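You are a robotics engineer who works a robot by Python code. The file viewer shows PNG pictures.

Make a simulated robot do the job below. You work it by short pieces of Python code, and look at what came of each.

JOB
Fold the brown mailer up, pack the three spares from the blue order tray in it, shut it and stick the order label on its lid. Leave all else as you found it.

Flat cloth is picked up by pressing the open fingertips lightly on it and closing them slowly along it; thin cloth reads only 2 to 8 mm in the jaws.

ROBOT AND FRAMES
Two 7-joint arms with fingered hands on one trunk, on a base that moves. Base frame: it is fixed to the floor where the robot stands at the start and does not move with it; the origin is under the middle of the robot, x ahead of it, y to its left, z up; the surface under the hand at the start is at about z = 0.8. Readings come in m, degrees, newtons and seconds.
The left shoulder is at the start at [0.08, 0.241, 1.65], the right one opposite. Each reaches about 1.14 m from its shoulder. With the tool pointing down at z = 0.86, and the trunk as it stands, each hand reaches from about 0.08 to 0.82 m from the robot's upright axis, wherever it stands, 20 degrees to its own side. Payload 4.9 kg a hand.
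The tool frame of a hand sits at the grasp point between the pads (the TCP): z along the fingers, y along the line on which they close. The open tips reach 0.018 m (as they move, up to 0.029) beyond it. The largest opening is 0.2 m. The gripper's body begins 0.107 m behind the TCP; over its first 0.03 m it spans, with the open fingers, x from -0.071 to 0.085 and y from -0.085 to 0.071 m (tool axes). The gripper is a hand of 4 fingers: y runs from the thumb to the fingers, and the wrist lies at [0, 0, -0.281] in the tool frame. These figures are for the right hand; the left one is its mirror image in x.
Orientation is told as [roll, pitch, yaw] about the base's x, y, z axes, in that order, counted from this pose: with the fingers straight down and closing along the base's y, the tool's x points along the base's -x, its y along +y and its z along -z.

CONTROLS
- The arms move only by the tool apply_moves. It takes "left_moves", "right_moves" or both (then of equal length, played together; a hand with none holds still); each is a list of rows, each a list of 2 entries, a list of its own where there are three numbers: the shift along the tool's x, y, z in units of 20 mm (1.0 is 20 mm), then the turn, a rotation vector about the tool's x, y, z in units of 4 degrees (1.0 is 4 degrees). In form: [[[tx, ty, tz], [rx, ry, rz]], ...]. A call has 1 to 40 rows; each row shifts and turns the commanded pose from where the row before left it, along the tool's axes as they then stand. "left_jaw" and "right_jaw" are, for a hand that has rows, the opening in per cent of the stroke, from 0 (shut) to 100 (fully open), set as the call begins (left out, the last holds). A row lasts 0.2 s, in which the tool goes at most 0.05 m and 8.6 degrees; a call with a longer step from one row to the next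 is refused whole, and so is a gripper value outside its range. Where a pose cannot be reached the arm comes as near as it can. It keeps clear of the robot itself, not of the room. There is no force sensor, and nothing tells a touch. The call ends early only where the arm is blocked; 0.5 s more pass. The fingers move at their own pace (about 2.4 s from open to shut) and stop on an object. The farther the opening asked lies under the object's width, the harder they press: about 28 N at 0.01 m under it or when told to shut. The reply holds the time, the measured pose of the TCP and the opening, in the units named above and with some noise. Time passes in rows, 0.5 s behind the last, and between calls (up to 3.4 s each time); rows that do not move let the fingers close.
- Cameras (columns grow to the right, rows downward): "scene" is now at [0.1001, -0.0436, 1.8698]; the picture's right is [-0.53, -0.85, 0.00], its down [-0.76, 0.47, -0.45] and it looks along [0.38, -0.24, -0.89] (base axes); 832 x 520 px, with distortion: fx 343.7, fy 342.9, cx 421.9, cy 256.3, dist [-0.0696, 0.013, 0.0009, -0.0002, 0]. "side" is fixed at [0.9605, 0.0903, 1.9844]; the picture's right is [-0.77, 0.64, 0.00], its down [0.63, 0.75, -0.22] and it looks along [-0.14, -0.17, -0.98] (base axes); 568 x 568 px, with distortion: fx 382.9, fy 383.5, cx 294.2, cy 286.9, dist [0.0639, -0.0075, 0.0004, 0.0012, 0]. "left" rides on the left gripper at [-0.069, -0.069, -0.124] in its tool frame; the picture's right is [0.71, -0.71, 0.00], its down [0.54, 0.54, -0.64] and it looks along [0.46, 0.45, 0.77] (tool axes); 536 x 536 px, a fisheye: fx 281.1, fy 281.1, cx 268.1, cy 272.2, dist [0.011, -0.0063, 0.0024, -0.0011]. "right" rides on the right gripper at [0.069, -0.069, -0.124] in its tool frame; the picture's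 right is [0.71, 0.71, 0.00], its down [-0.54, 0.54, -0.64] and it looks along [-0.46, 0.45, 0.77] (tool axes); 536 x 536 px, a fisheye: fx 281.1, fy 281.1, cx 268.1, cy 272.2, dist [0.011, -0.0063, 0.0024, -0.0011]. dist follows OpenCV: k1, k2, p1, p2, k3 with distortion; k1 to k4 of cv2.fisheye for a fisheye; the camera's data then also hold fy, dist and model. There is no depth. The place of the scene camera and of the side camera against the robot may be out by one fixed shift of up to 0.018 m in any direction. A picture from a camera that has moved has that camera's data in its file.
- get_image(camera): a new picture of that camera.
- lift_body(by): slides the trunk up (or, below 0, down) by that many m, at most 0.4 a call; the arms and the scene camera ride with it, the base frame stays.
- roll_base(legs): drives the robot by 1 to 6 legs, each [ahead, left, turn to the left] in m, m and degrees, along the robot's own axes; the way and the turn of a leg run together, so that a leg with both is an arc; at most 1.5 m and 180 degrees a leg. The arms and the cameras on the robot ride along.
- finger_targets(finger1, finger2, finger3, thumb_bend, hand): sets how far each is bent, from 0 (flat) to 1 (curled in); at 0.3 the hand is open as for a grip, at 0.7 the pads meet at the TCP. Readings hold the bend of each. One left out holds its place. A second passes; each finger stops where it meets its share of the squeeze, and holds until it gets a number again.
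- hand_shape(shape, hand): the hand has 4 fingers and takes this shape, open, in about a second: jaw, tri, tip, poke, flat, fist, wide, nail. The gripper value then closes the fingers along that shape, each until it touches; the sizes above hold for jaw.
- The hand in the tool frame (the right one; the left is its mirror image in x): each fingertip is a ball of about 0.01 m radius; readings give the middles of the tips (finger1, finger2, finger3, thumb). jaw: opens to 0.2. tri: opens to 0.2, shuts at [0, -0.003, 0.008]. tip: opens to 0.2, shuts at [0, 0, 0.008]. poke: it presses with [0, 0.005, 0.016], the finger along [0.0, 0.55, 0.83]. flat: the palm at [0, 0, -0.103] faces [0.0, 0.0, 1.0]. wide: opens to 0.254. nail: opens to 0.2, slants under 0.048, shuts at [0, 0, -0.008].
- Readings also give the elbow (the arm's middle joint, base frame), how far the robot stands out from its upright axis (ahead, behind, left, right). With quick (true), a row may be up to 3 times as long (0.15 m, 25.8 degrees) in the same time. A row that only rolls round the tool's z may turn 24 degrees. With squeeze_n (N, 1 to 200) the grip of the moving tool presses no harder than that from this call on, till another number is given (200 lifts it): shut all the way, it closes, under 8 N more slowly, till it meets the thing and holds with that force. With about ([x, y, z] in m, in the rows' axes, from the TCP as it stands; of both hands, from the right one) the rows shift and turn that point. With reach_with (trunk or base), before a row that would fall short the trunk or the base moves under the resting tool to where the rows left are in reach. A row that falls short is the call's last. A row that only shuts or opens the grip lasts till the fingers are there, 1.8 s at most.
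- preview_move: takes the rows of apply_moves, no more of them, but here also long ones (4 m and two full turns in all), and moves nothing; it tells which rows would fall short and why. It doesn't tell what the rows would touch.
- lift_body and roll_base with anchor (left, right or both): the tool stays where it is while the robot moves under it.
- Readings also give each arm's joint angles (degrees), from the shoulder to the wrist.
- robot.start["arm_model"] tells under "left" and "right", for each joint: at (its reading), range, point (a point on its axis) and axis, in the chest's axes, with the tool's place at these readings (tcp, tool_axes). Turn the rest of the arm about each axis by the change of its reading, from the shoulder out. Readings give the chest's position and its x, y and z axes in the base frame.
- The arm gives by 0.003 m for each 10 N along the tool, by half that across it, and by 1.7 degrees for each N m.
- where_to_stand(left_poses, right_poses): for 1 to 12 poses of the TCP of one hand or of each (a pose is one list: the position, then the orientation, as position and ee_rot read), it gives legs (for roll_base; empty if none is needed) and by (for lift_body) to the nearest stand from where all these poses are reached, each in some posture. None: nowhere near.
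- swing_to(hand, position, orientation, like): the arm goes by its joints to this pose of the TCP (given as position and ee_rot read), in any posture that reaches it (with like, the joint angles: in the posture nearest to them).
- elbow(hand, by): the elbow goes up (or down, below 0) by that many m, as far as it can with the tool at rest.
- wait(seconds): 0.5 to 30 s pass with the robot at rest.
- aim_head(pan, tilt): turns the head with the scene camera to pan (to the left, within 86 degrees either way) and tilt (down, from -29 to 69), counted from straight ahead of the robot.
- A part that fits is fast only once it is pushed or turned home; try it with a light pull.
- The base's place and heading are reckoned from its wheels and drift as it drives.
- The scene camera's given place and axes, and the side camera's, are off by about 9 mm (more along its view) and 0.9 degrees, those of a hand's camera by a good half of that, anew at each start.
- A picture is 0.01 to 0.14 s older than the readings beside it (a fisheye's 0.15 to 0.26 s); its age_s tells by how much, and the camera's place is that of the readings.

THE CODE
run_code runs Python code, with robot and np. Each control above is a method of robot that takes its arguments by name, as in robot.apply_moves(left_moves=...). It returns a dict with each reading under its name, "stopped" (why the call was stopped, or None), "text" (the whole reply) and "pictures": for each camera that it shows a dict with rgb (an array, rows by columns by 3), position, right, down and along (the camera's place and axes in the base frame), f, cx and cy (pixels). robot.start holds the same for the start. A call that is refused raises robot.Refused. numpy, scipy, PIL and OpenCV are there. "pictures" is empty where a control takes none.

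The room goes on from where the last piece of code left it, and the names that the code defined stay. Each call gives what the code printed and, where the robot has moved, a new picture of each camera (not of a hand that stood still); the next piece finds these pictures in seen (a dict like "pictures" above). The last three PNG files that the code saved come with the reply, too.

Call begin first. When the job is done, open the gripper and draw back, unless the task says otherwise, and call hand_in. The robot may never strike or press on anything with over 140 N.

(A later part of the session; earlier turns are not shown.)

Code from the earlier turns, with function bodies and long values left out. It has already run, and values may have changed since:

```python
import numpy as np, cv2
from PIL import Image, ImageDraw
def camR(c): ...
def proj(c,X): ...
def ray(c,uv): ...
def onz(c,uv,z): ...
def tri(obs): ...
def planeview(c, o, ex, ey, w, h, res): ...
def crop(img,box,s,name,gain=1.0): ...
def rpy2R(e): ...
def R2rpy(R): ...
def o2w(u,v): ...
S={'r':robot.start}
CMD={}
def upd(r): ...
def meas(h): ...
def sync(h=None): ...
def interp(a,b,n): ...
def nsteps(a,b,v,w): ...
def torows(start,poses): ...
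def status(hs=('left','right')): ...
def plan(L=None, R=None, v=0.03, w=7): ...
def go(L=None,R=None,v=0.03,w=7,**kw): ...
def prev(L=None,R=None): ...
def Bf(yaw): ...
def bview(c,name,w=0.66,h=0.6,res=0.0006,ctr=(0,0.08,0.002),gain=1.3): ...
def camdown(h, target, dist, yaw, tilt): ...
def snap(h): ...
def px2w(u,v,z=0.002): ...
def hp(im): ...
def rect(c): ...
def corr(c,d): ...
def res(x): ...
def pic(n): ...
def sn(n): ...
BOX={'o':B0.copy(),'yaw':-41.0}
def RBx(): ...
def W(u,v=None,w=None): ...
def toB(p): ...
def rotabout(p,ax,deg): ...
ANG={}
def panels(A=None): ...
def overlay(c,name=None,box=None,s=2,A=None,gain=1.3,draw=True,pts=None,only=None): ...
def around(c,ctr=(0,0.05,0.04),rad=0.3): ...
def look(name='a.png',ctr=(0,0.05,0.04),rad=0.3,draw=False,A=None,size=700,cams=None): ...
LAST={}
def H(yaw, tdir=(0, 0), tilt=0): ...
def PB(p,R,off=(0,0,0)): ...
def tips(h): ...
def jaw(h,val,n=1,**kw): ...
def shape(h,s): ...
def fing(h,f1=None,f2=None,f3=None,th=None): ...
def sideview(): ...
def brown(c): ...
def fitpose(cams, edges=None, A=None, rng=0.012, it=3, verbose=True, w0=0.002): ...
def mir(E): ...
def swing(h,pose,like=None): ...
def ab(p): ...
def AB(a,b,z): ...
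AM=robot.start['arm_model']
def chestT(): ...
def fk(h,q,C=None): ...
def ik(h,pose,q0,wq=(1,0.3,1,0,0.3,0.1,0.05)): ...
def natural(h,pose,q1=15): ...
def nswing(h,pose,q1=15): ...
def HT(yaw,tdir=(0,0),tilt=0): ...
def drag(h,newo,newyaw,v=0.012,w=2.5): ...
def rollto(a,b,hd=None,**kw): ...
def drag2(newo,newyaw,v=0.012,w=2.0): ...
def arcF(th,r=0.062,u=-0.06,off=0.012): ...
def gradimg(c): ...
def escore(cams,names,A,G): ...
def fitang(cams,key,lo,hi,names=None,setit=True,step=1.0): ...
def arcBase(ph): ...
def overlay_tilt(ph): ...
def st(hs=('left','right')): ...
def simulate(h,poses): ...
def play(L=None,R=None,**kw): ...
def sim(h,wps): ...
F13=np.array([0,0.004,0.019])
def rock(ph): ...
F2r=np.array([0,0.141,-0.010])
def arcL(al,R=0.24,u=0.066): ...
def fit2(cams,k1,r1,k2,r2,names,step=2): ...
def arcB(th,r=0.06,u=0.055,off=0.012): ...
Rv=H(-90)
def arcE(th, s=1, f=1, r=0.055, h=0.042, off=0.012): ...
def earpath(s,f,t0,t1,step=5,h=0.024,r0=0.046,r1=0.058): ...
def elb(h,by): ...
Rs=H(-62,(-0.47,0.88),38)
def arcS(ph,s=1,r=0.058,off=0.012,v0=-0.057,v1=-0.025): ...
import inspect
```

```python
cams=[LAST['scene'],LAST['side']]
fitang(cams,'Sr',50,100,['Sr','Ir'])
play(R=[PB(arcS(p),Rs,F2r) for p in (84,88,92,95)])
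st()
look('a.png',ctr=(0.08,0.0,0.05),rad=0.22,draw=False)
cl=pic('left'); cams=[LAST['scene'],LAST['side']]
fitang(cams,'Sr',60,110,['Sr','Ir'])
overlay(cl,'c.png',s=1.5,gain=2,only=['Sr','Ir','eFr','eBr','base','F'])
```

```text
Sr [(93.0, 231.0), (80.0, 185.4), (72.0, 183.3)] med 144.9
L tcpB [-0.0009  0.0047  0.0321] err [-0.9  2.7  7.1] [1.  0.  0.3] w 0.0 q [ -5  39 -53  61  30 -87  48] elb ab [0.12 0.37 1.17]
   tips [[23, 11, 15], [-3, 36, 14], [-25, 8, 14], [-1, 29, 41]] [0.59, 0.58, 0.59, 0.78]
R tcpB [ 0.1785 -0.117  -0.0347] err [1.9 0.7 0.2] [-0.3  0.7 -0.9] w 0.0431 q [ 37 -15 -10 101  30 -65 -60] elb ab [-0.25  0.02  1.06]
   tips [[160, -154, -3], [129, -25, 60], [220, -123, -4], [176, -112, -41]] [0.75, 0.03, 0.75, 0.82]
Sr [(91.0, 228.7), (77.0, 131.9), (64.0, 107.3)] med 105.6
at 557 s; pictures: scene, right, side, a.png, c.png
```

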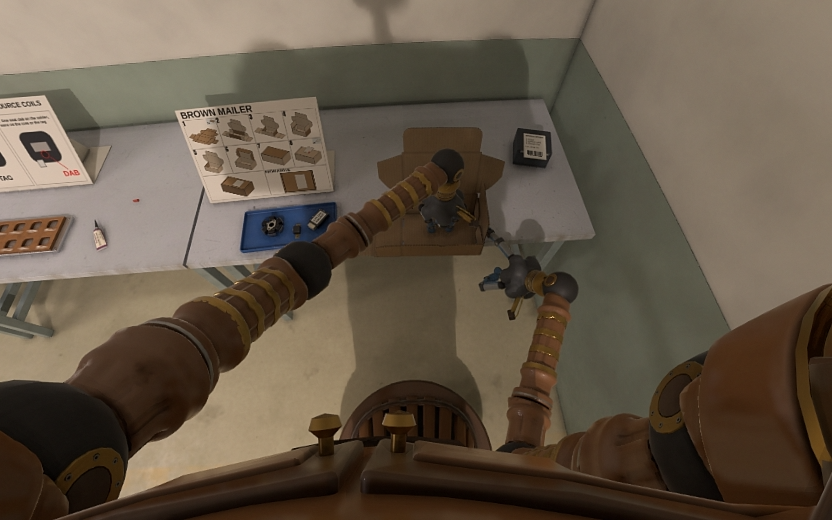

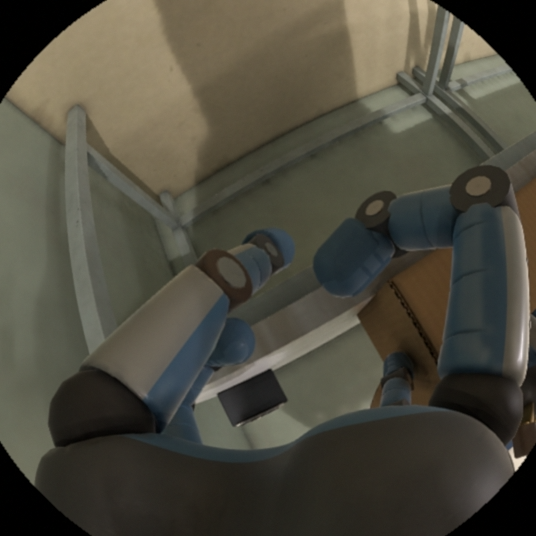

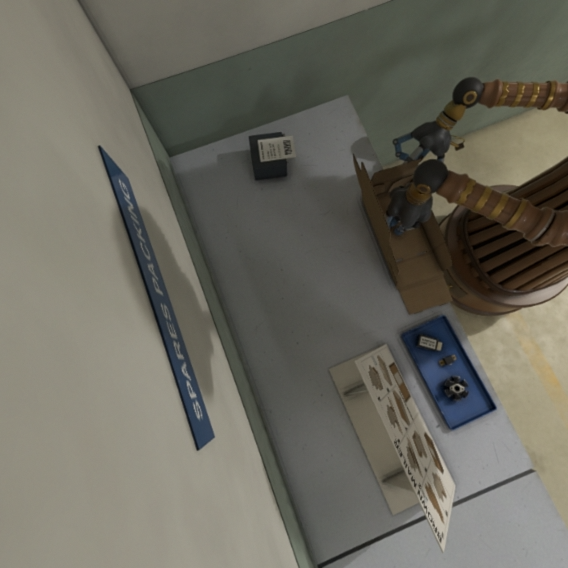

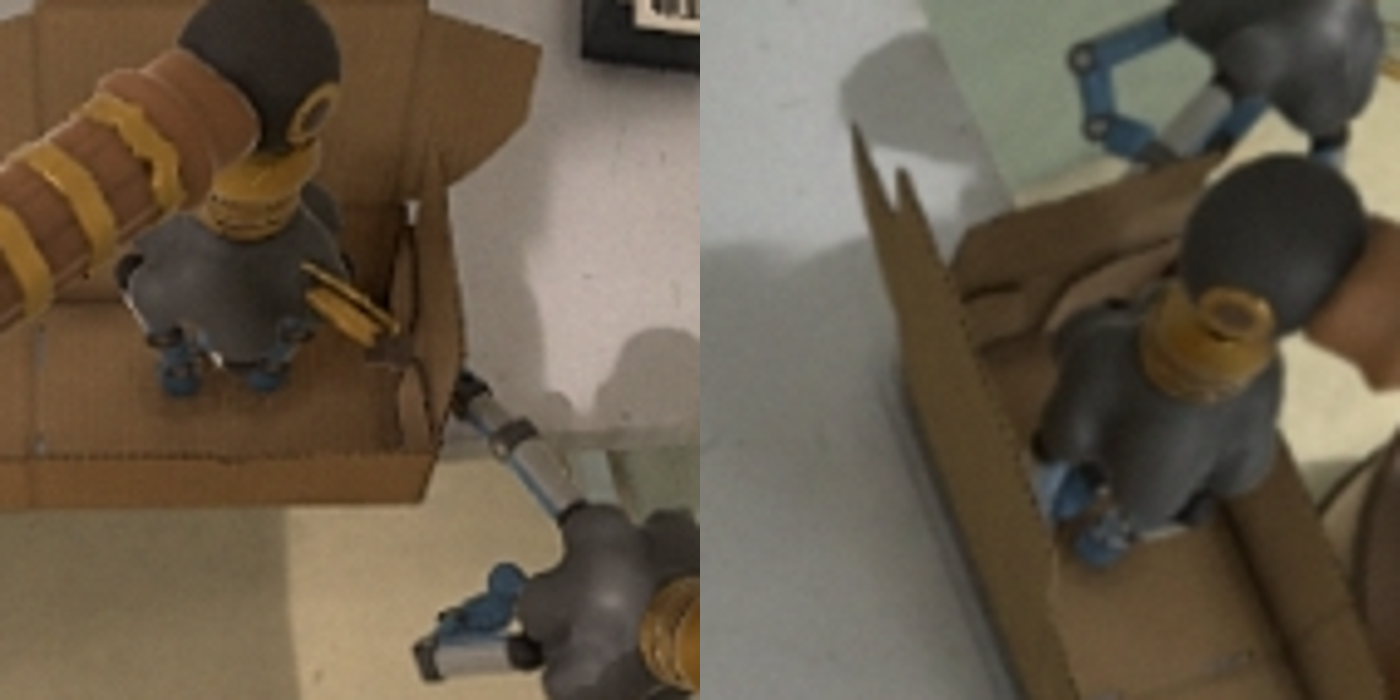

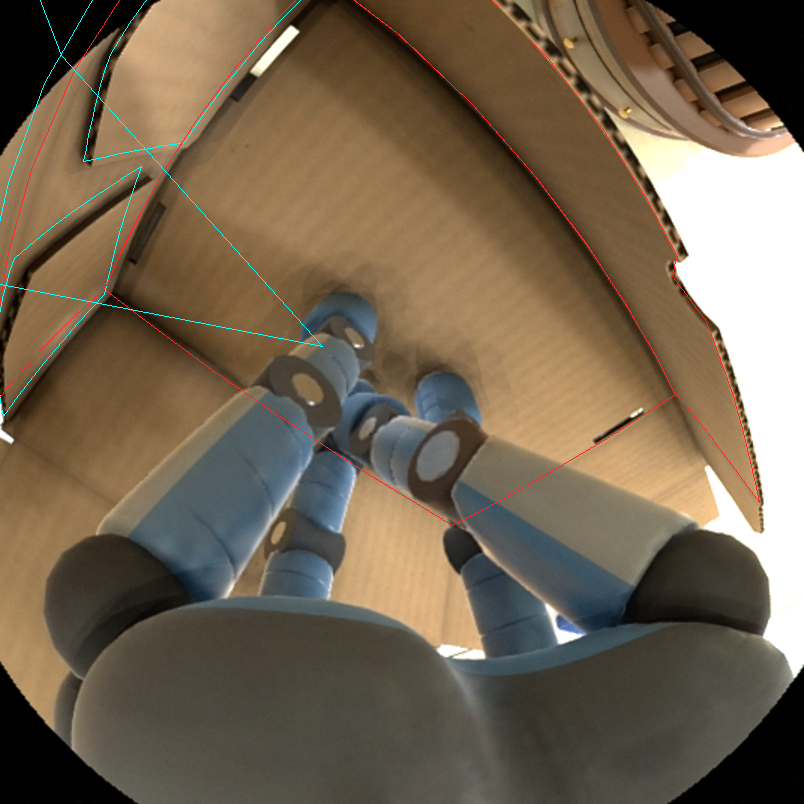

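```python
play(R=[PB(arcS(p),Rs,F2r) for p in (88,80,72,64,56,50,45)])
p=arcS(45)
go(R=[PB(p+[0.01,-0.09,0],Rs,F2r),PB(p+[0.04,-0.14,0.06],Rs,F2r)],v=0.03)
st()
look('a.png',ctr=(0.08,0.0,0.05),rad=0.25,draw=False)
cams=[LAST['scene'],LAST['side']]
fitang(cams,'Sr',30,85,['Sr','Ir'])
look('a.png',ctr=(0.08,0.0,0.05),rad=0.25,draw=True,cams=LAST.copy())
```

```text
L tcpB [-0.0008  0.0039  0.0318] err [-0.8  1.9  6.8] [ 0.9 -0.1  0.3] w 0.0 q [ -5  40 -52  60  30 -86  48] elb ab [0.12 0.37 1.17]
   tips [[23, 10, 15], [-2, 36, 14], [-25, 7, 14], [-1, 28, 40]] [0.59, 0.58, 0.59, 0.78]
R tcpB [ 0.2614 -0.2755 -0.0026] err [ 2.2  0.5 -1.4] [ 0.   0.2 -0.1] w 0.0431 q [ 13 -29  22 113  46 -69 -68] elb ab [-0.38 -0.    1.09]
   tips [[243, -312, 28], [213, -185, 91], [303, -281, 28], [259, -271, -9]] [0.75, 0.1, 0.75, 0.82]
Sr [(55.0, 207.6)] med 101.7
at 562 s; pictures: scene, right, side, a.png
```

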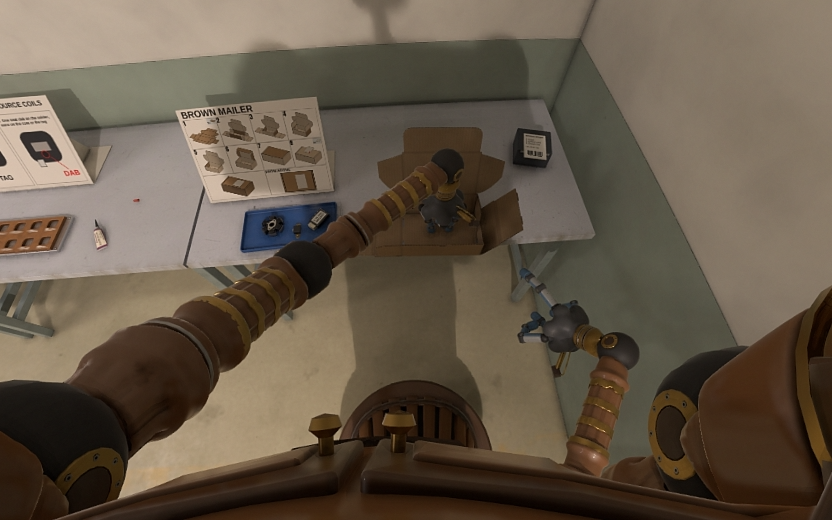

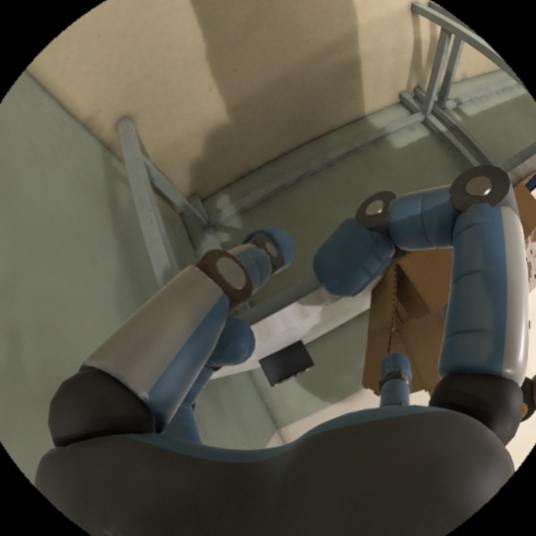

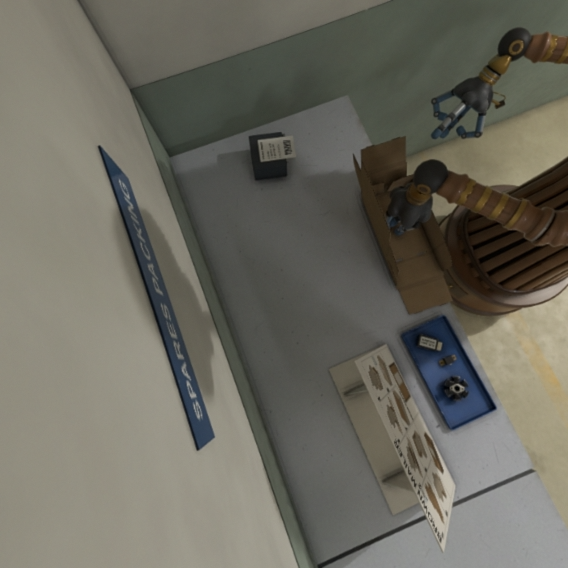

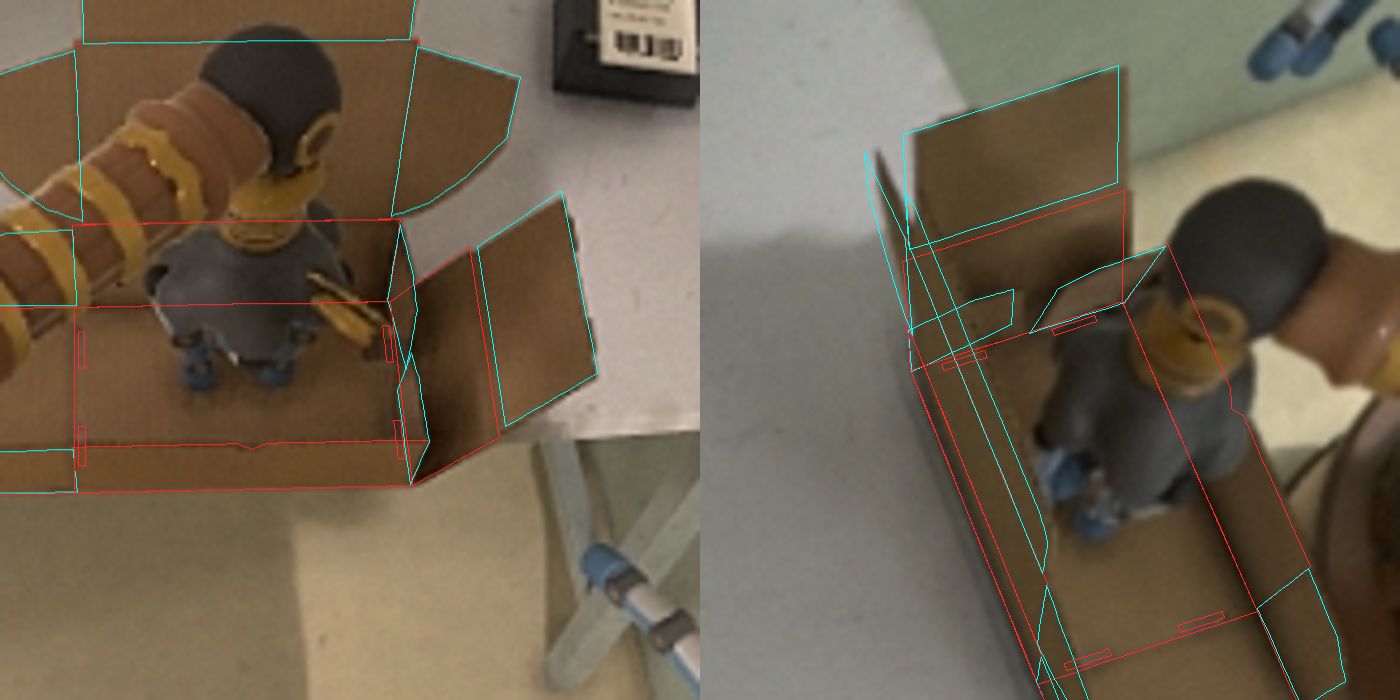

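```python
go(L=[PB((0,0.006,0.03),Rv,F13)],v=0.01)
go(L=[PB((-0.06,0.006,0.035),Rv,F13)],v=0.02)
cl=pic('left')
def floorview(c,name,ctr=(0,0),w=0.34,hh=0.24,res=0.0004,h=0.002,gain=2.2,draw=True):
    Rb=RBx(); im=planeview(c,W(ctr[0],ctr[1],h),Rb[:,0],-Rb[:,1],w,hh,res); im=np.clip(im.astype(float)*gain,0,255).astype(np.uint8).copy()
    f=lambda u,v:(int(round((u-ctr[0])/res+im.shape[1]/2)),int(round(-(v-ctr[1])/res+im.shape[0]/2)))
    if draw:
        for n,p in panels().items():
            if n=='base' or n.startswith('slot'):
                cv2.polylines(im,[np.array([f(x[0],x[1]) for x in p])],True,(255,0,0),1)
    if name: Image.fromarray(im).save(name)
    return im
floorview(cl,'b.png'); overlay(cl,'c.png',s=1.5,gain=2,only=['Sr','eFr','eBr','base','F'])
st(['left'])
```

```text
L tcpB [-0.0613  0.0009  0.0544] err [-1.3 -1.1  0.4] [ 0.1 -0.1  0.2] w 0.0 q [  4  36 -54  70  29 -93  45] elb ab [0.11 0.42 1.15]
   tips [[-37, 6, 37], [-62, 36, 35], [-85, 4, 37], [-61, 28, 64]] [0.59, 0.56, 0.59, 0.75]
at 564 s; pictures: scene, left, side, b.png, c.png
```

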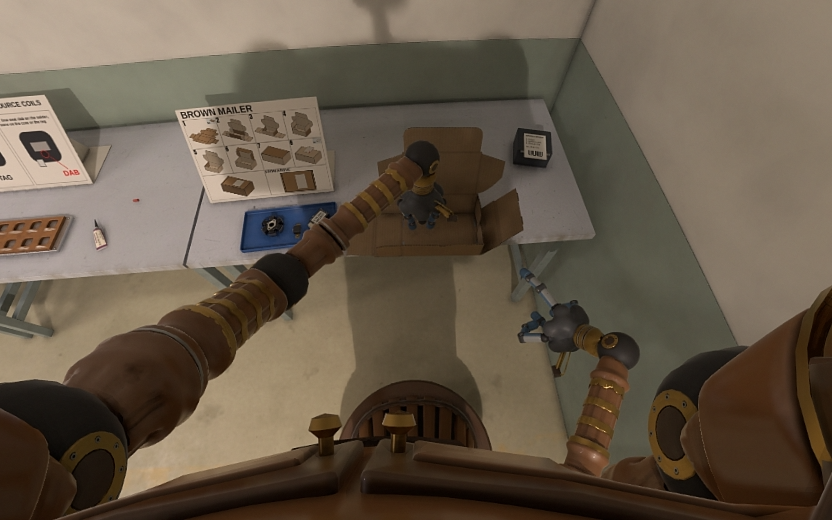

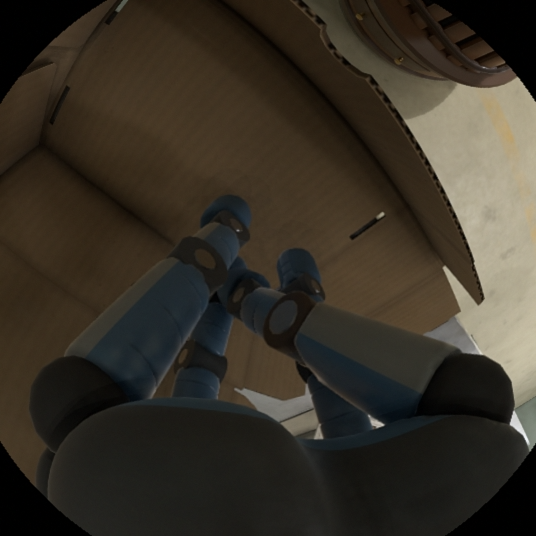

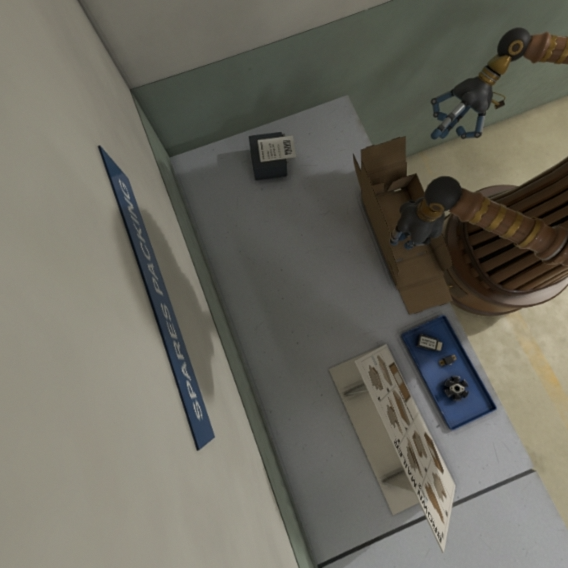

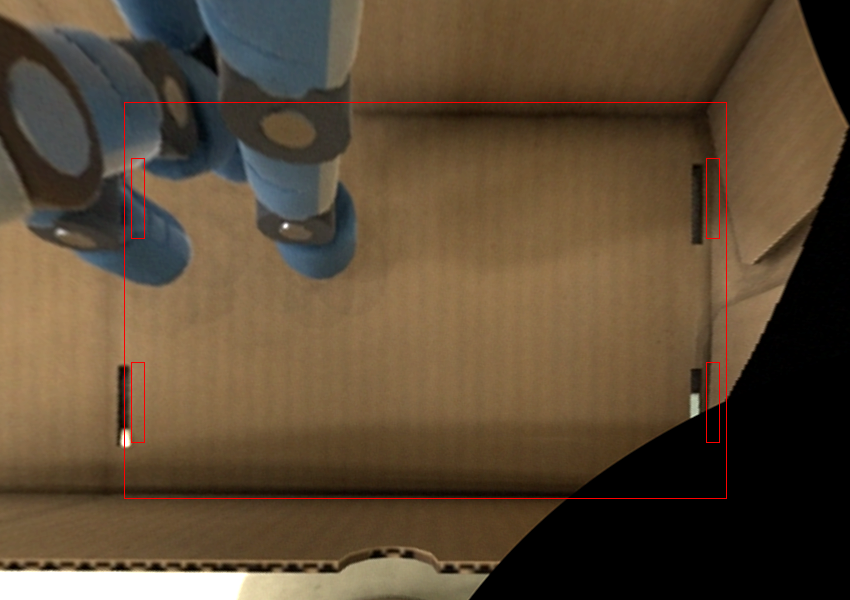

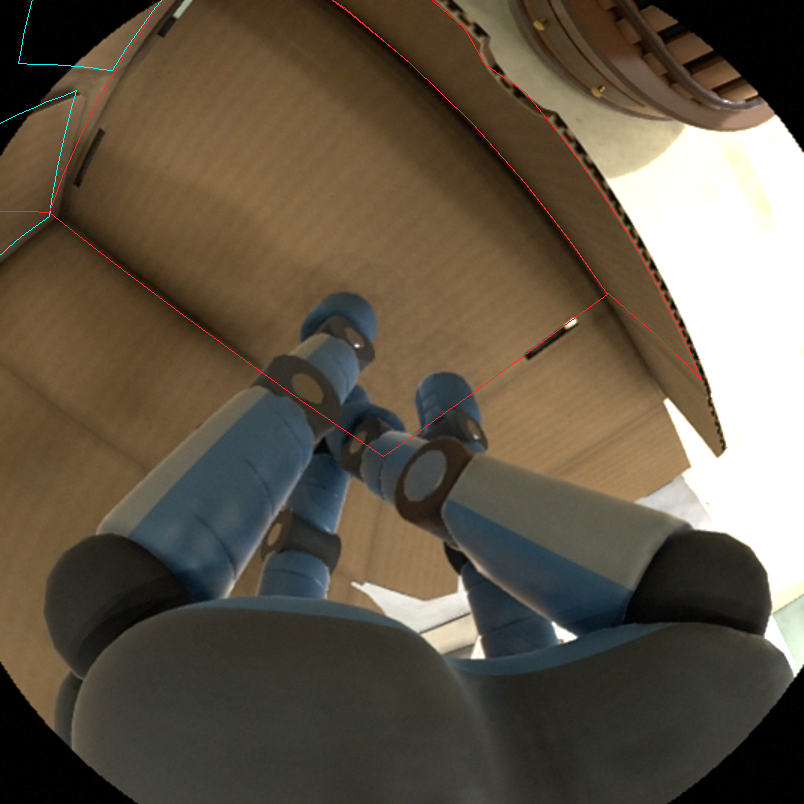

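```python
def shiftbox(du,dv,dy):
    BOX['o']=W(du,dv,0); BOX['yaw']+=dy; print(BOX, ab(BOX['o']))
shiftbox(-0.006,-0.002,-0.35)
Rv=H(-90)
go(L=[PB((-0.06,0.006,0.025),Rv,F13)],v=0.02); go(L=[PB((-0.06,0.006,0.006),Rv,F13)],v=0.006)
def rollpose(pin,r,tilt,s=1,yaw=45):
    # pin: (u,h) of the inside tips (for s=1), r tip radius
    t=np.radians(tilt); c=np.array([pin[0],pin[1]])+0.7071*r*np.array([np.cos(t),-np.sin(t)])
    return PB((s*c[0],0,c[1]),H(yaw,(-s,0),tilt),(0,0,0.010))
def Pin(psi,r=0.055):
    t=np.radians(psi); return np.array([0.117,0.086])+r*np.array([-np.sin(t),np.cos(t)])+0.012*np.array([np.cos(t),np.sin(t)])
for pin,r,t in (((0.26,0.14),0.055,26),(Pin(0),0.055,26),(Pin(90),0.055,24),(Pin(180),0.02,0)):
    po=rollpose(pin,r,t); q,e=natural('right',po); pts=fk('right',q)[2]; print(np.round(q),round(e,2),'elb',np.round(ab(pts[3]),2),'wr',np.round(ab(pts[5]),2))
st()
```

```text
{'o': array([ 0.40141181, -0.05623139,  0.8       ]), 'yaw': np.float64(-21.802118552868603)} [0.39926433 0.0698671  0.8       ]
[  34.   27.  -10.   78.   31. -113. -148.] 0.01 elb [ 0.   -0.17  1.12] wr [ 0.37 -0.35  1.18]
[  17.   21.   -1.   88.   28. -112. -139.] 0.0 elb [-0.01 -0.1   1.09] wr [ 0.38 -0.22  1.19]
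[  16.   18.  -10.   86.   28. -105. -133.] 0.0 elb [-0.02 -0.09  1.09] wr [ 0.38 -0.15  1.15]
[  16.   18.  -23.   84.    7. -101. -126.] 0.0 elb [-0.02 -0.08  1.08] wr [ 0.39 -0.05  1.12]
L tcpB [-0.0602  0.0026  0.0318] err [-0.2  0.6  6.8] [ 1.  -0.1  0. ] w 0.0 q [  4  35 -54  69  27 -90  43] elb ab [0.1  0.42 1.14]
   tips [[-36, 8, 15], [-62, 36, 13], [-84, 6, 14], [-61, 28, 40]] [0.59, 0.57, 0.59, 0.75]
R tcpB [ 0.2676 -0.272  -0.0026] err [ 0.7  0.4 -1.4] [-0.   0.3 -0.1] w 0.0431 q [ 13 -29  22 113  46 -69 -68] elb ab [-0.38 -0.    1.09]
   tips [[249, -309, 28], [218, -182, 91], [309, -277, 28], [265, -267, -9]] [0.75, 0.1, 0.75, 0.82]
at 566 s; pictures: scene, left, side
```

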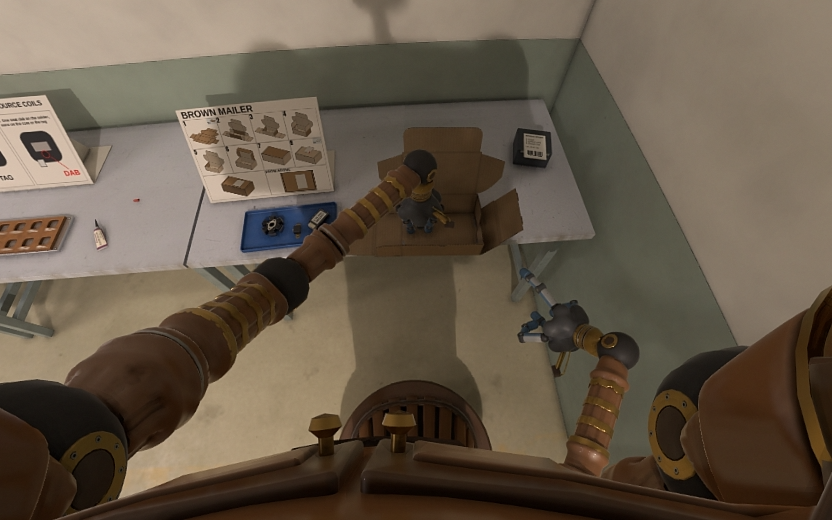

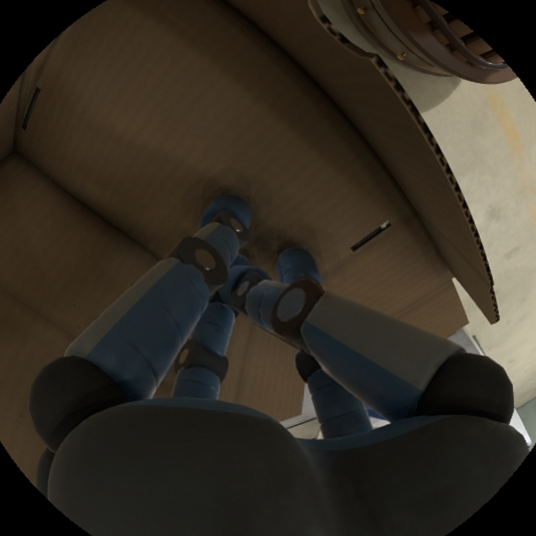

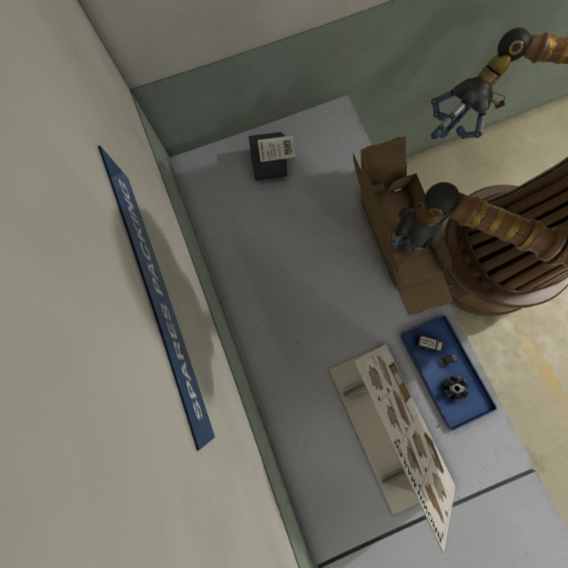

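```python
print(AM['right']['range'],AM['left']['range'])
go(L=[PB((-0.06,0.006,0.028),Rv,F13)],v=0.01)
c=dict(CMD); upd(robot.lift_body(by=0.07,anchor='both')); sync(); print(S['r']['chest position'])
go(L=[PB((-0.06,0.006,0.028),Rv,F13)],v=0.01)
shape('right','jaw'); jaw('right',45,3)
for pin,r,t in (((0.26,0.14),0.055,26),(Pin(0),0.055,26),(Pin(90),0.055,24),(Pin(180),0.02,0)):
    po=rollpose(pin,r,t,yaw=-45); q,e=natural('right',po); pts=fk('right',q)[2]; print(np.round(q),round(e,2),'elb',np.round(ab(pts[3]),2),'wr',np.round(ab(pts[5]),2))
st(); print(S['r']['right_fingertips'])
```

```text
[[-107.0, 107.0], [-66.0, 124.0], [-147.0, 147.0], [2.0, 147.0], [-164.0, 164.0], [-115.0, 115.0], [-172.0, 172.0]] [[-107.0, 107.0], [-66.0, 124.0], [-147.0, 147.0], [2.0, 147.0], [-164.0, 164.0], [-115.0, 115.0], [-172.0, 172.0]]
[-0.1848, 0.2733, 1.5642]
[  18.   26.   13.   71.   18. -108.  -69.] 0.0 elb [ 0.02 -0.13  1.18] wr [ 0.37 -0.35  1.18]
[  17.   19.   -2.   80.   27. -105.  -53.] 0.0 elb [-0.02 -0.1   1.16] wr [ 0.38 -0.22  1.19]
[ 16.  18. -11.  78.  27. -97. -47.] 0.0 elb [-0.03 -0.09  1.15] wr [ 0.38 -0.15  1.15]
[ 16.  18. -24.  75.   7. -92. -36.] 0.0 elb [-0.02 -0.08  1.15] wr [ 0.39 -0.05  1.12]
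L tcpB [-0.0588  0.0009  0.047 ] err [ 1.2 -1.1 -0. ] [ 0.1 -0.2  0. ] w 0.0 q [  2  35 -55  60  28 -83  42] elb ab [0.1  0.41 1.22]
   tips [[-35, 6, 30], [-61, 37, 28], [-83, 4, 29], [-59, 28, 57]] [0.59, 0.56, 0.59, 0.77]
R tcpB [ 0.268  -0.2717 -0.0023] err [ 0.  -0.1  0.3] [0. 0. 0.] w 0.0902 q [ 12 -27  22 103  48 -62 -74] elb ab [-0.36 -0.01  1.15]
   tips [[217, -293, -8], [246, -229, 25], [314, -242, -9], [287, -306, -43]] [0.52, 0.52, 0.52, 0.52]
[[0.0553, 0.0004, 0.0078], [-0.0002, 0.0547, 0.0077], [-0.0543, 0.0, 0.0079], [-0.0002, -0.0559, 0.0074]]
at 574 s; pictures: scene, right, left, side
```

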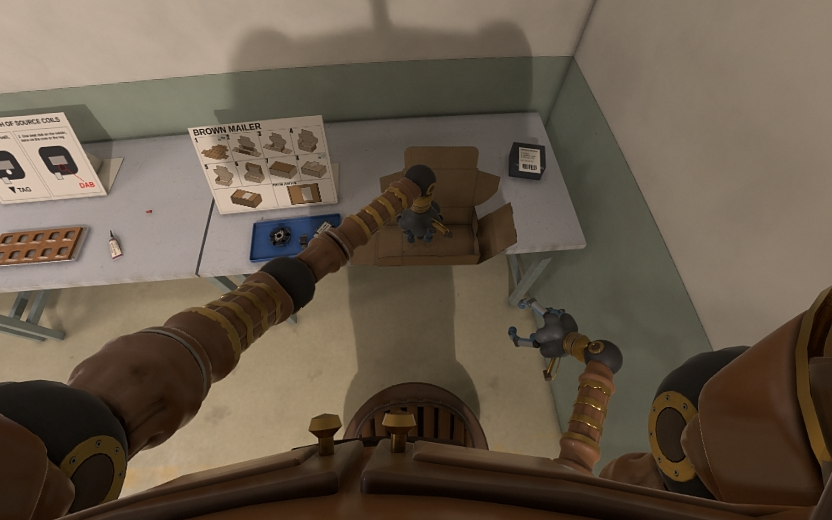

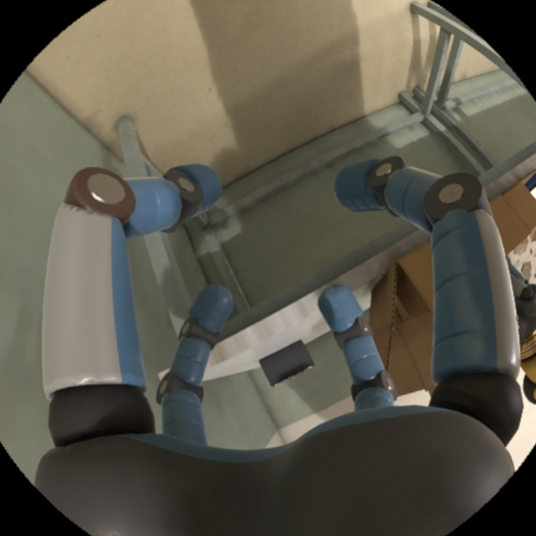

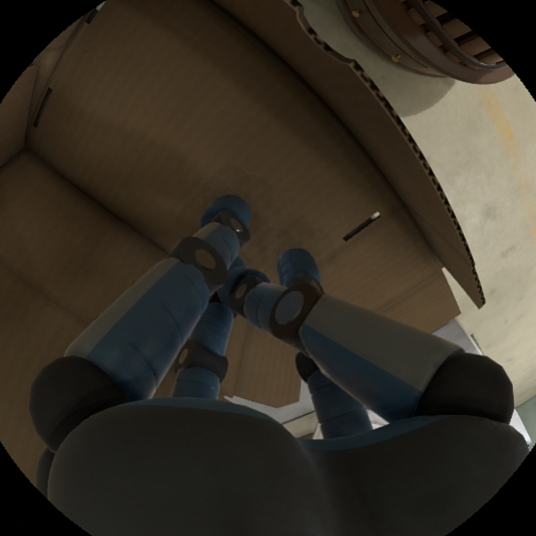

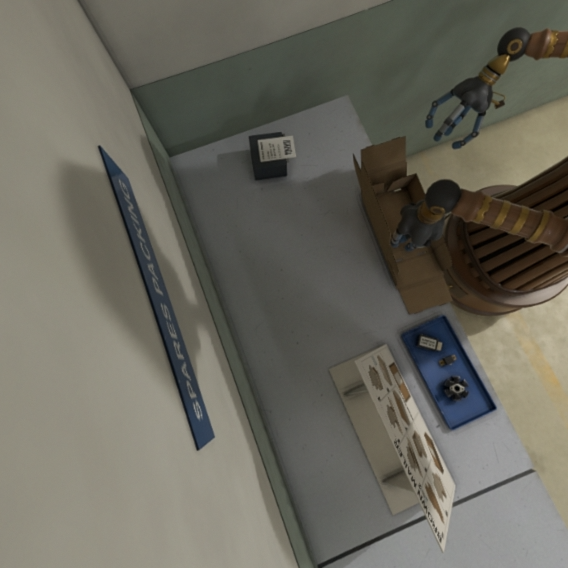

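```python
go(L=[PB((-0.06,0.006,0.006),Rv,F13)],v=0.006)
def rollpose(pin,r,tilt,s=1,yaw=-45,v=0):
    t=np.radians(tilt); c=np.array([pin[0],pin[1]])+0.7071*r*np.array([np.cos(t),-np.sin(t)])
    return PB((s*c[0],v,c[1]),H(yaw,(-s,0),tilt),(0,0,0.008))
wp=[rollpose((0.25,0.12),0.055,26,v=-0.16),rollpose((0.25,0.12),0.055,26)]
sim('right',wp)
go(R=wp,v=0.03)
st()
look('a.png',ctr=(0.12,0.0,0.08),rad=0.25)
overlay(pic('right'),'c.png',s=1.5,gain=1.6,only=['Sr','Ir','eFr','eBr','base','F'])
```

```text
[  8 -20  26 104  41 -77 -69] elb [-0.32 -0.03  1.13] wr [ 0.01 -0.28  1.06] 0.0
[  5 -12  30 104  35 -91 -68] elb [-0.26 -0.05  1.12] wr [ 0.08 -0.3   1.1 ] 0.0
[   2   -3   34  101   28 -104  -70] elb [-0.18 -0.06  1.12] wr [ 0.14 -0.32  1.14] 0.0
[   2    7   35   95   19 -115  -74] elb [-0.11 -0.07  1.13] wr [ 0.21 -0.33  1.17] 0.0014
[   3   12   34   90   16 -114  -74] elb [-0.07 -0.07  1.14] wr [ 0.25 -0.33  1.17] 0.0
[   4   17   34   84   13 -112  -75] elb [-0.03 -0.08  1.15] wr [ 0.29 -0.33  1.17] 0.0
[   5   22   33   77   11 -110  -75] elb [ 0.   -0.08  1.16] wr [ 0.33 -0.34  1.17] 0.0
[   6   27   32   69    8 -107  -75] elb [ 0.04 -0.09  1.19] wr [ 0.37 -0.34  1.17] 0.0
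[   6   27   32   69    8 -107  -75] elb [ 0.04 -0.09  1.19] wr [ 0.37 -0.34  1.17] 0.0
L tcpB [-0.0589  0.0037  0.0315] err [1.1 1.7 6.5] [ 0.9 -0.2  0.1] w 0.1955 q [  1  35 -55  58  28 -80  42] elb ab [0.1  0.4  1.21]
   tips [[-29, 10, 13], [-59, 36, 13], [-93, 8, 14], [-60, 29, 41]] [0.58, 0.57, 0.57, 0.76]
R tcpB [ 0.2893 -0.0014  0.11  ] err [ 0.8 -1.4 -0.1] [-0.2 -0.1  0.1] w 0.0899 q [   8   26   28   71   10 -107  -74] elb ab [ 0.03 -0.1   1.18]
   tips [[251, -40, 120], [251, 37, 120], [320, 37, 86], [322, -41, 86]] [0.52, 0.52, 0.52, 0.52]
at 578 s; pictures: scene, right, left, side, a.png, c.png
```

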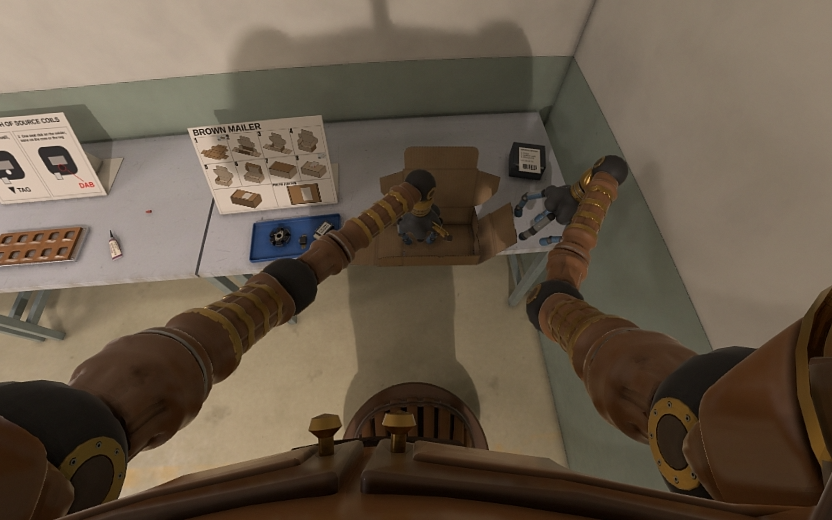

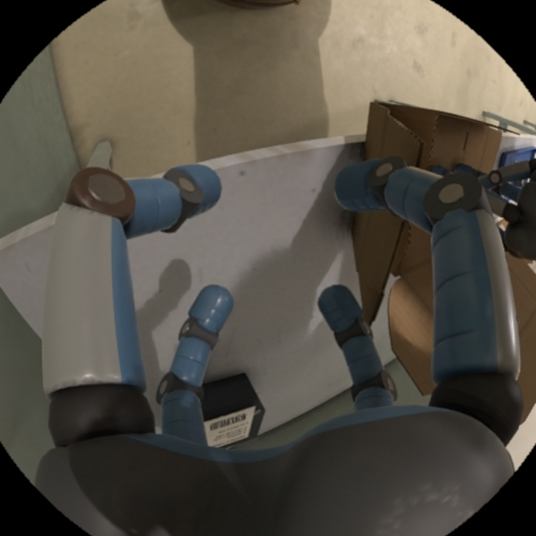

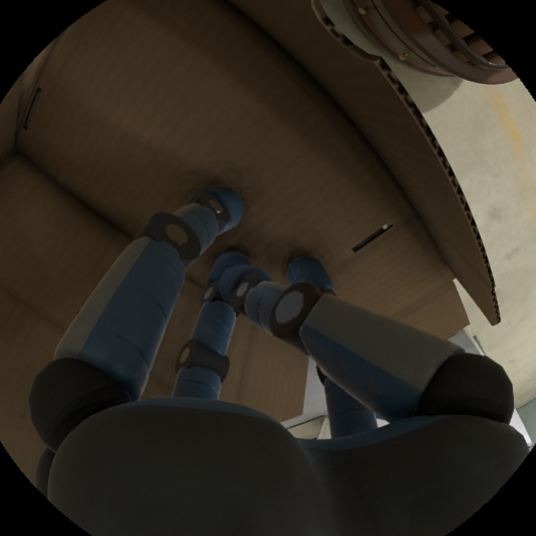

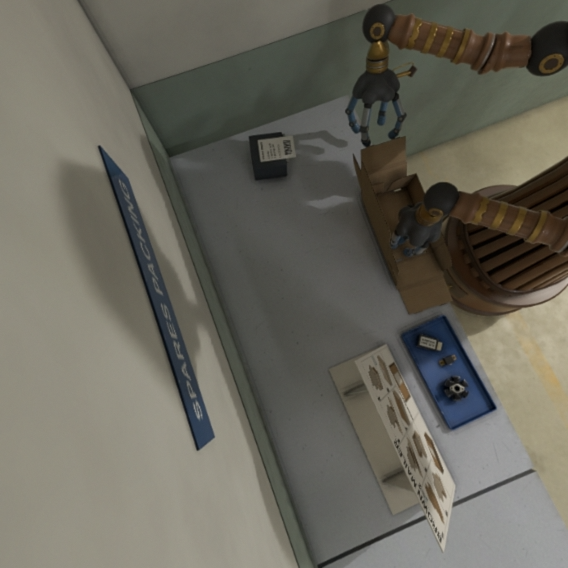

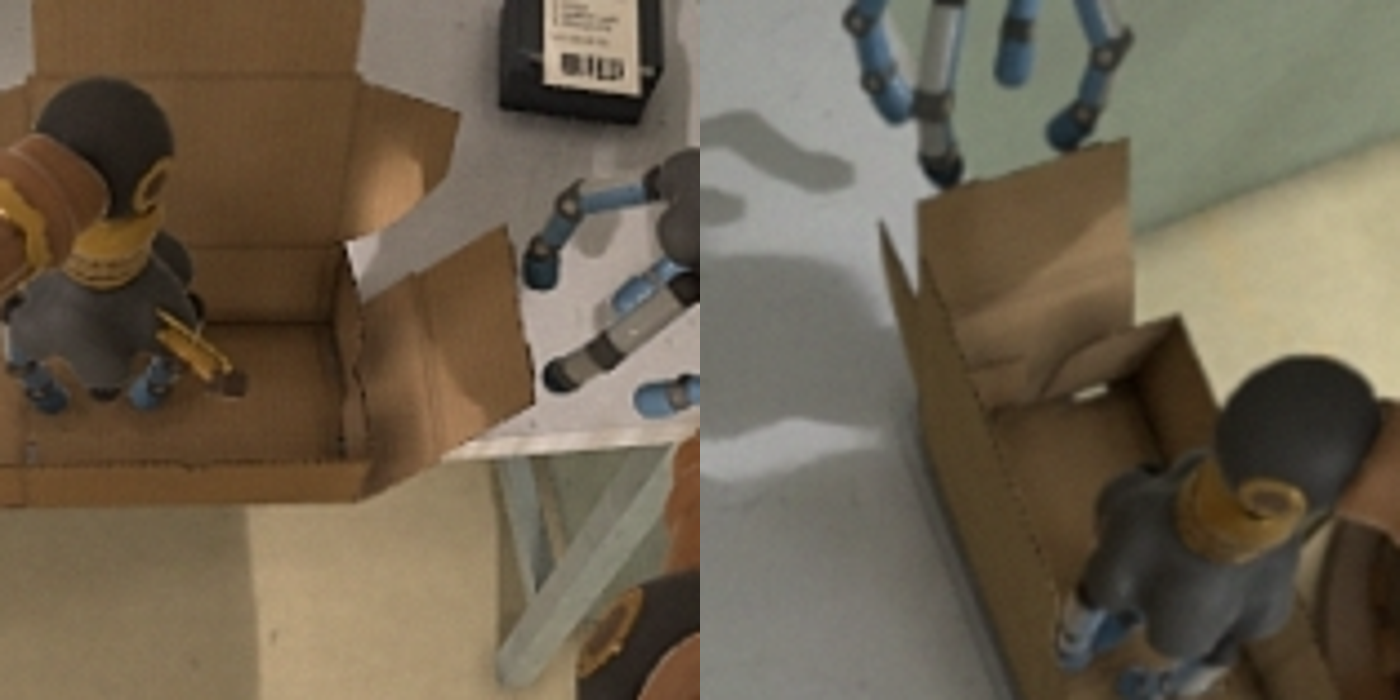

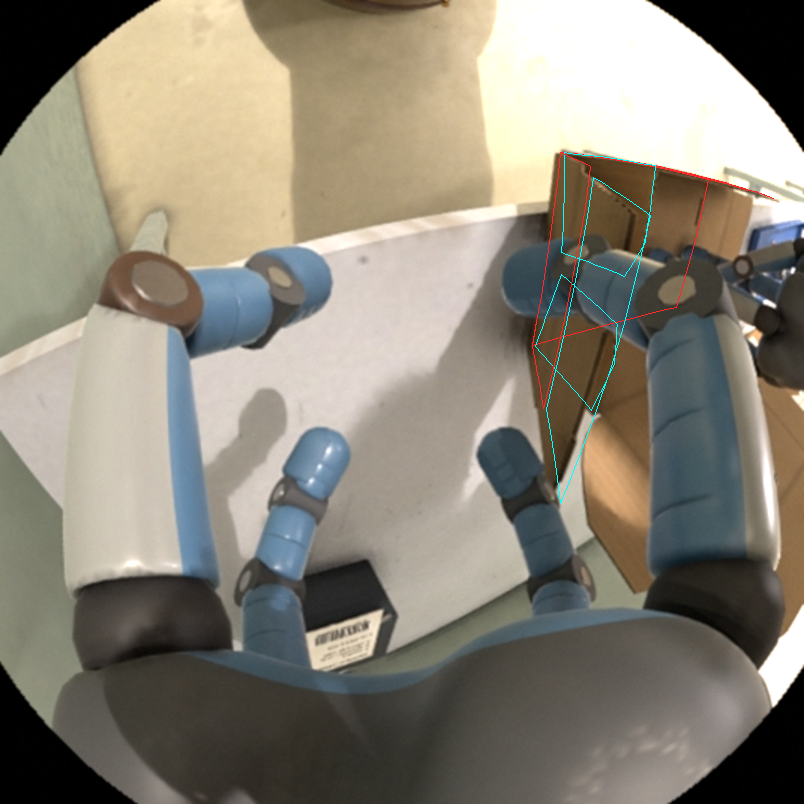

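```python
go(R=[rollpose((0.215,0.115),0.055,26),rollpose((0.17,0.135),0.055,26),rollpose(Pin(0),0.055,26)],v=0.012)
play(R=[rollpose(Pin(p),0.055,26) for p in range(6,61,6)])
st()
look('a.png',ctr=(0.08,0.0,0.08),rad=0.22)
ANG['Sr']=90; ANG['Ir']=60
overlay(pic('right'),'c.png',s=1.5,gain=1.6,only=['Sr','Ir','eFr','eBr','base','F'])
```

```text
L tcpB [-0.059   0.0028  0.0334] err [1.  0.8 8.4] [0.2 0.1 0. ] w 0.1955 q [  0  36 -54  56  28 -80  42] elb ab [0.11 0.4  1.22]
   tips [[-27, 7, 15], [-59, 35, 14], [-91, 8, 14], [-60, 28, 42]] [0.57, 0.57, 0.57, 0.77]
R tcpB [0.1124 0.0004 0.1141] err [-1.5  0.4  0.1] [ 0.2 -0.1  0. ] w 0.09 q [ -10   19   27   81   17 -103  -56] elb ab [-0.01 -0.03  1.16]
   tips [[74, -40, 124], [73, 38, 124], [143, 39, 90], [145, -39, 90]] [0.52, 0.52, 0.52, 0.52]
at 583 s; pictures: scene, right, side, a.png, c.png
```

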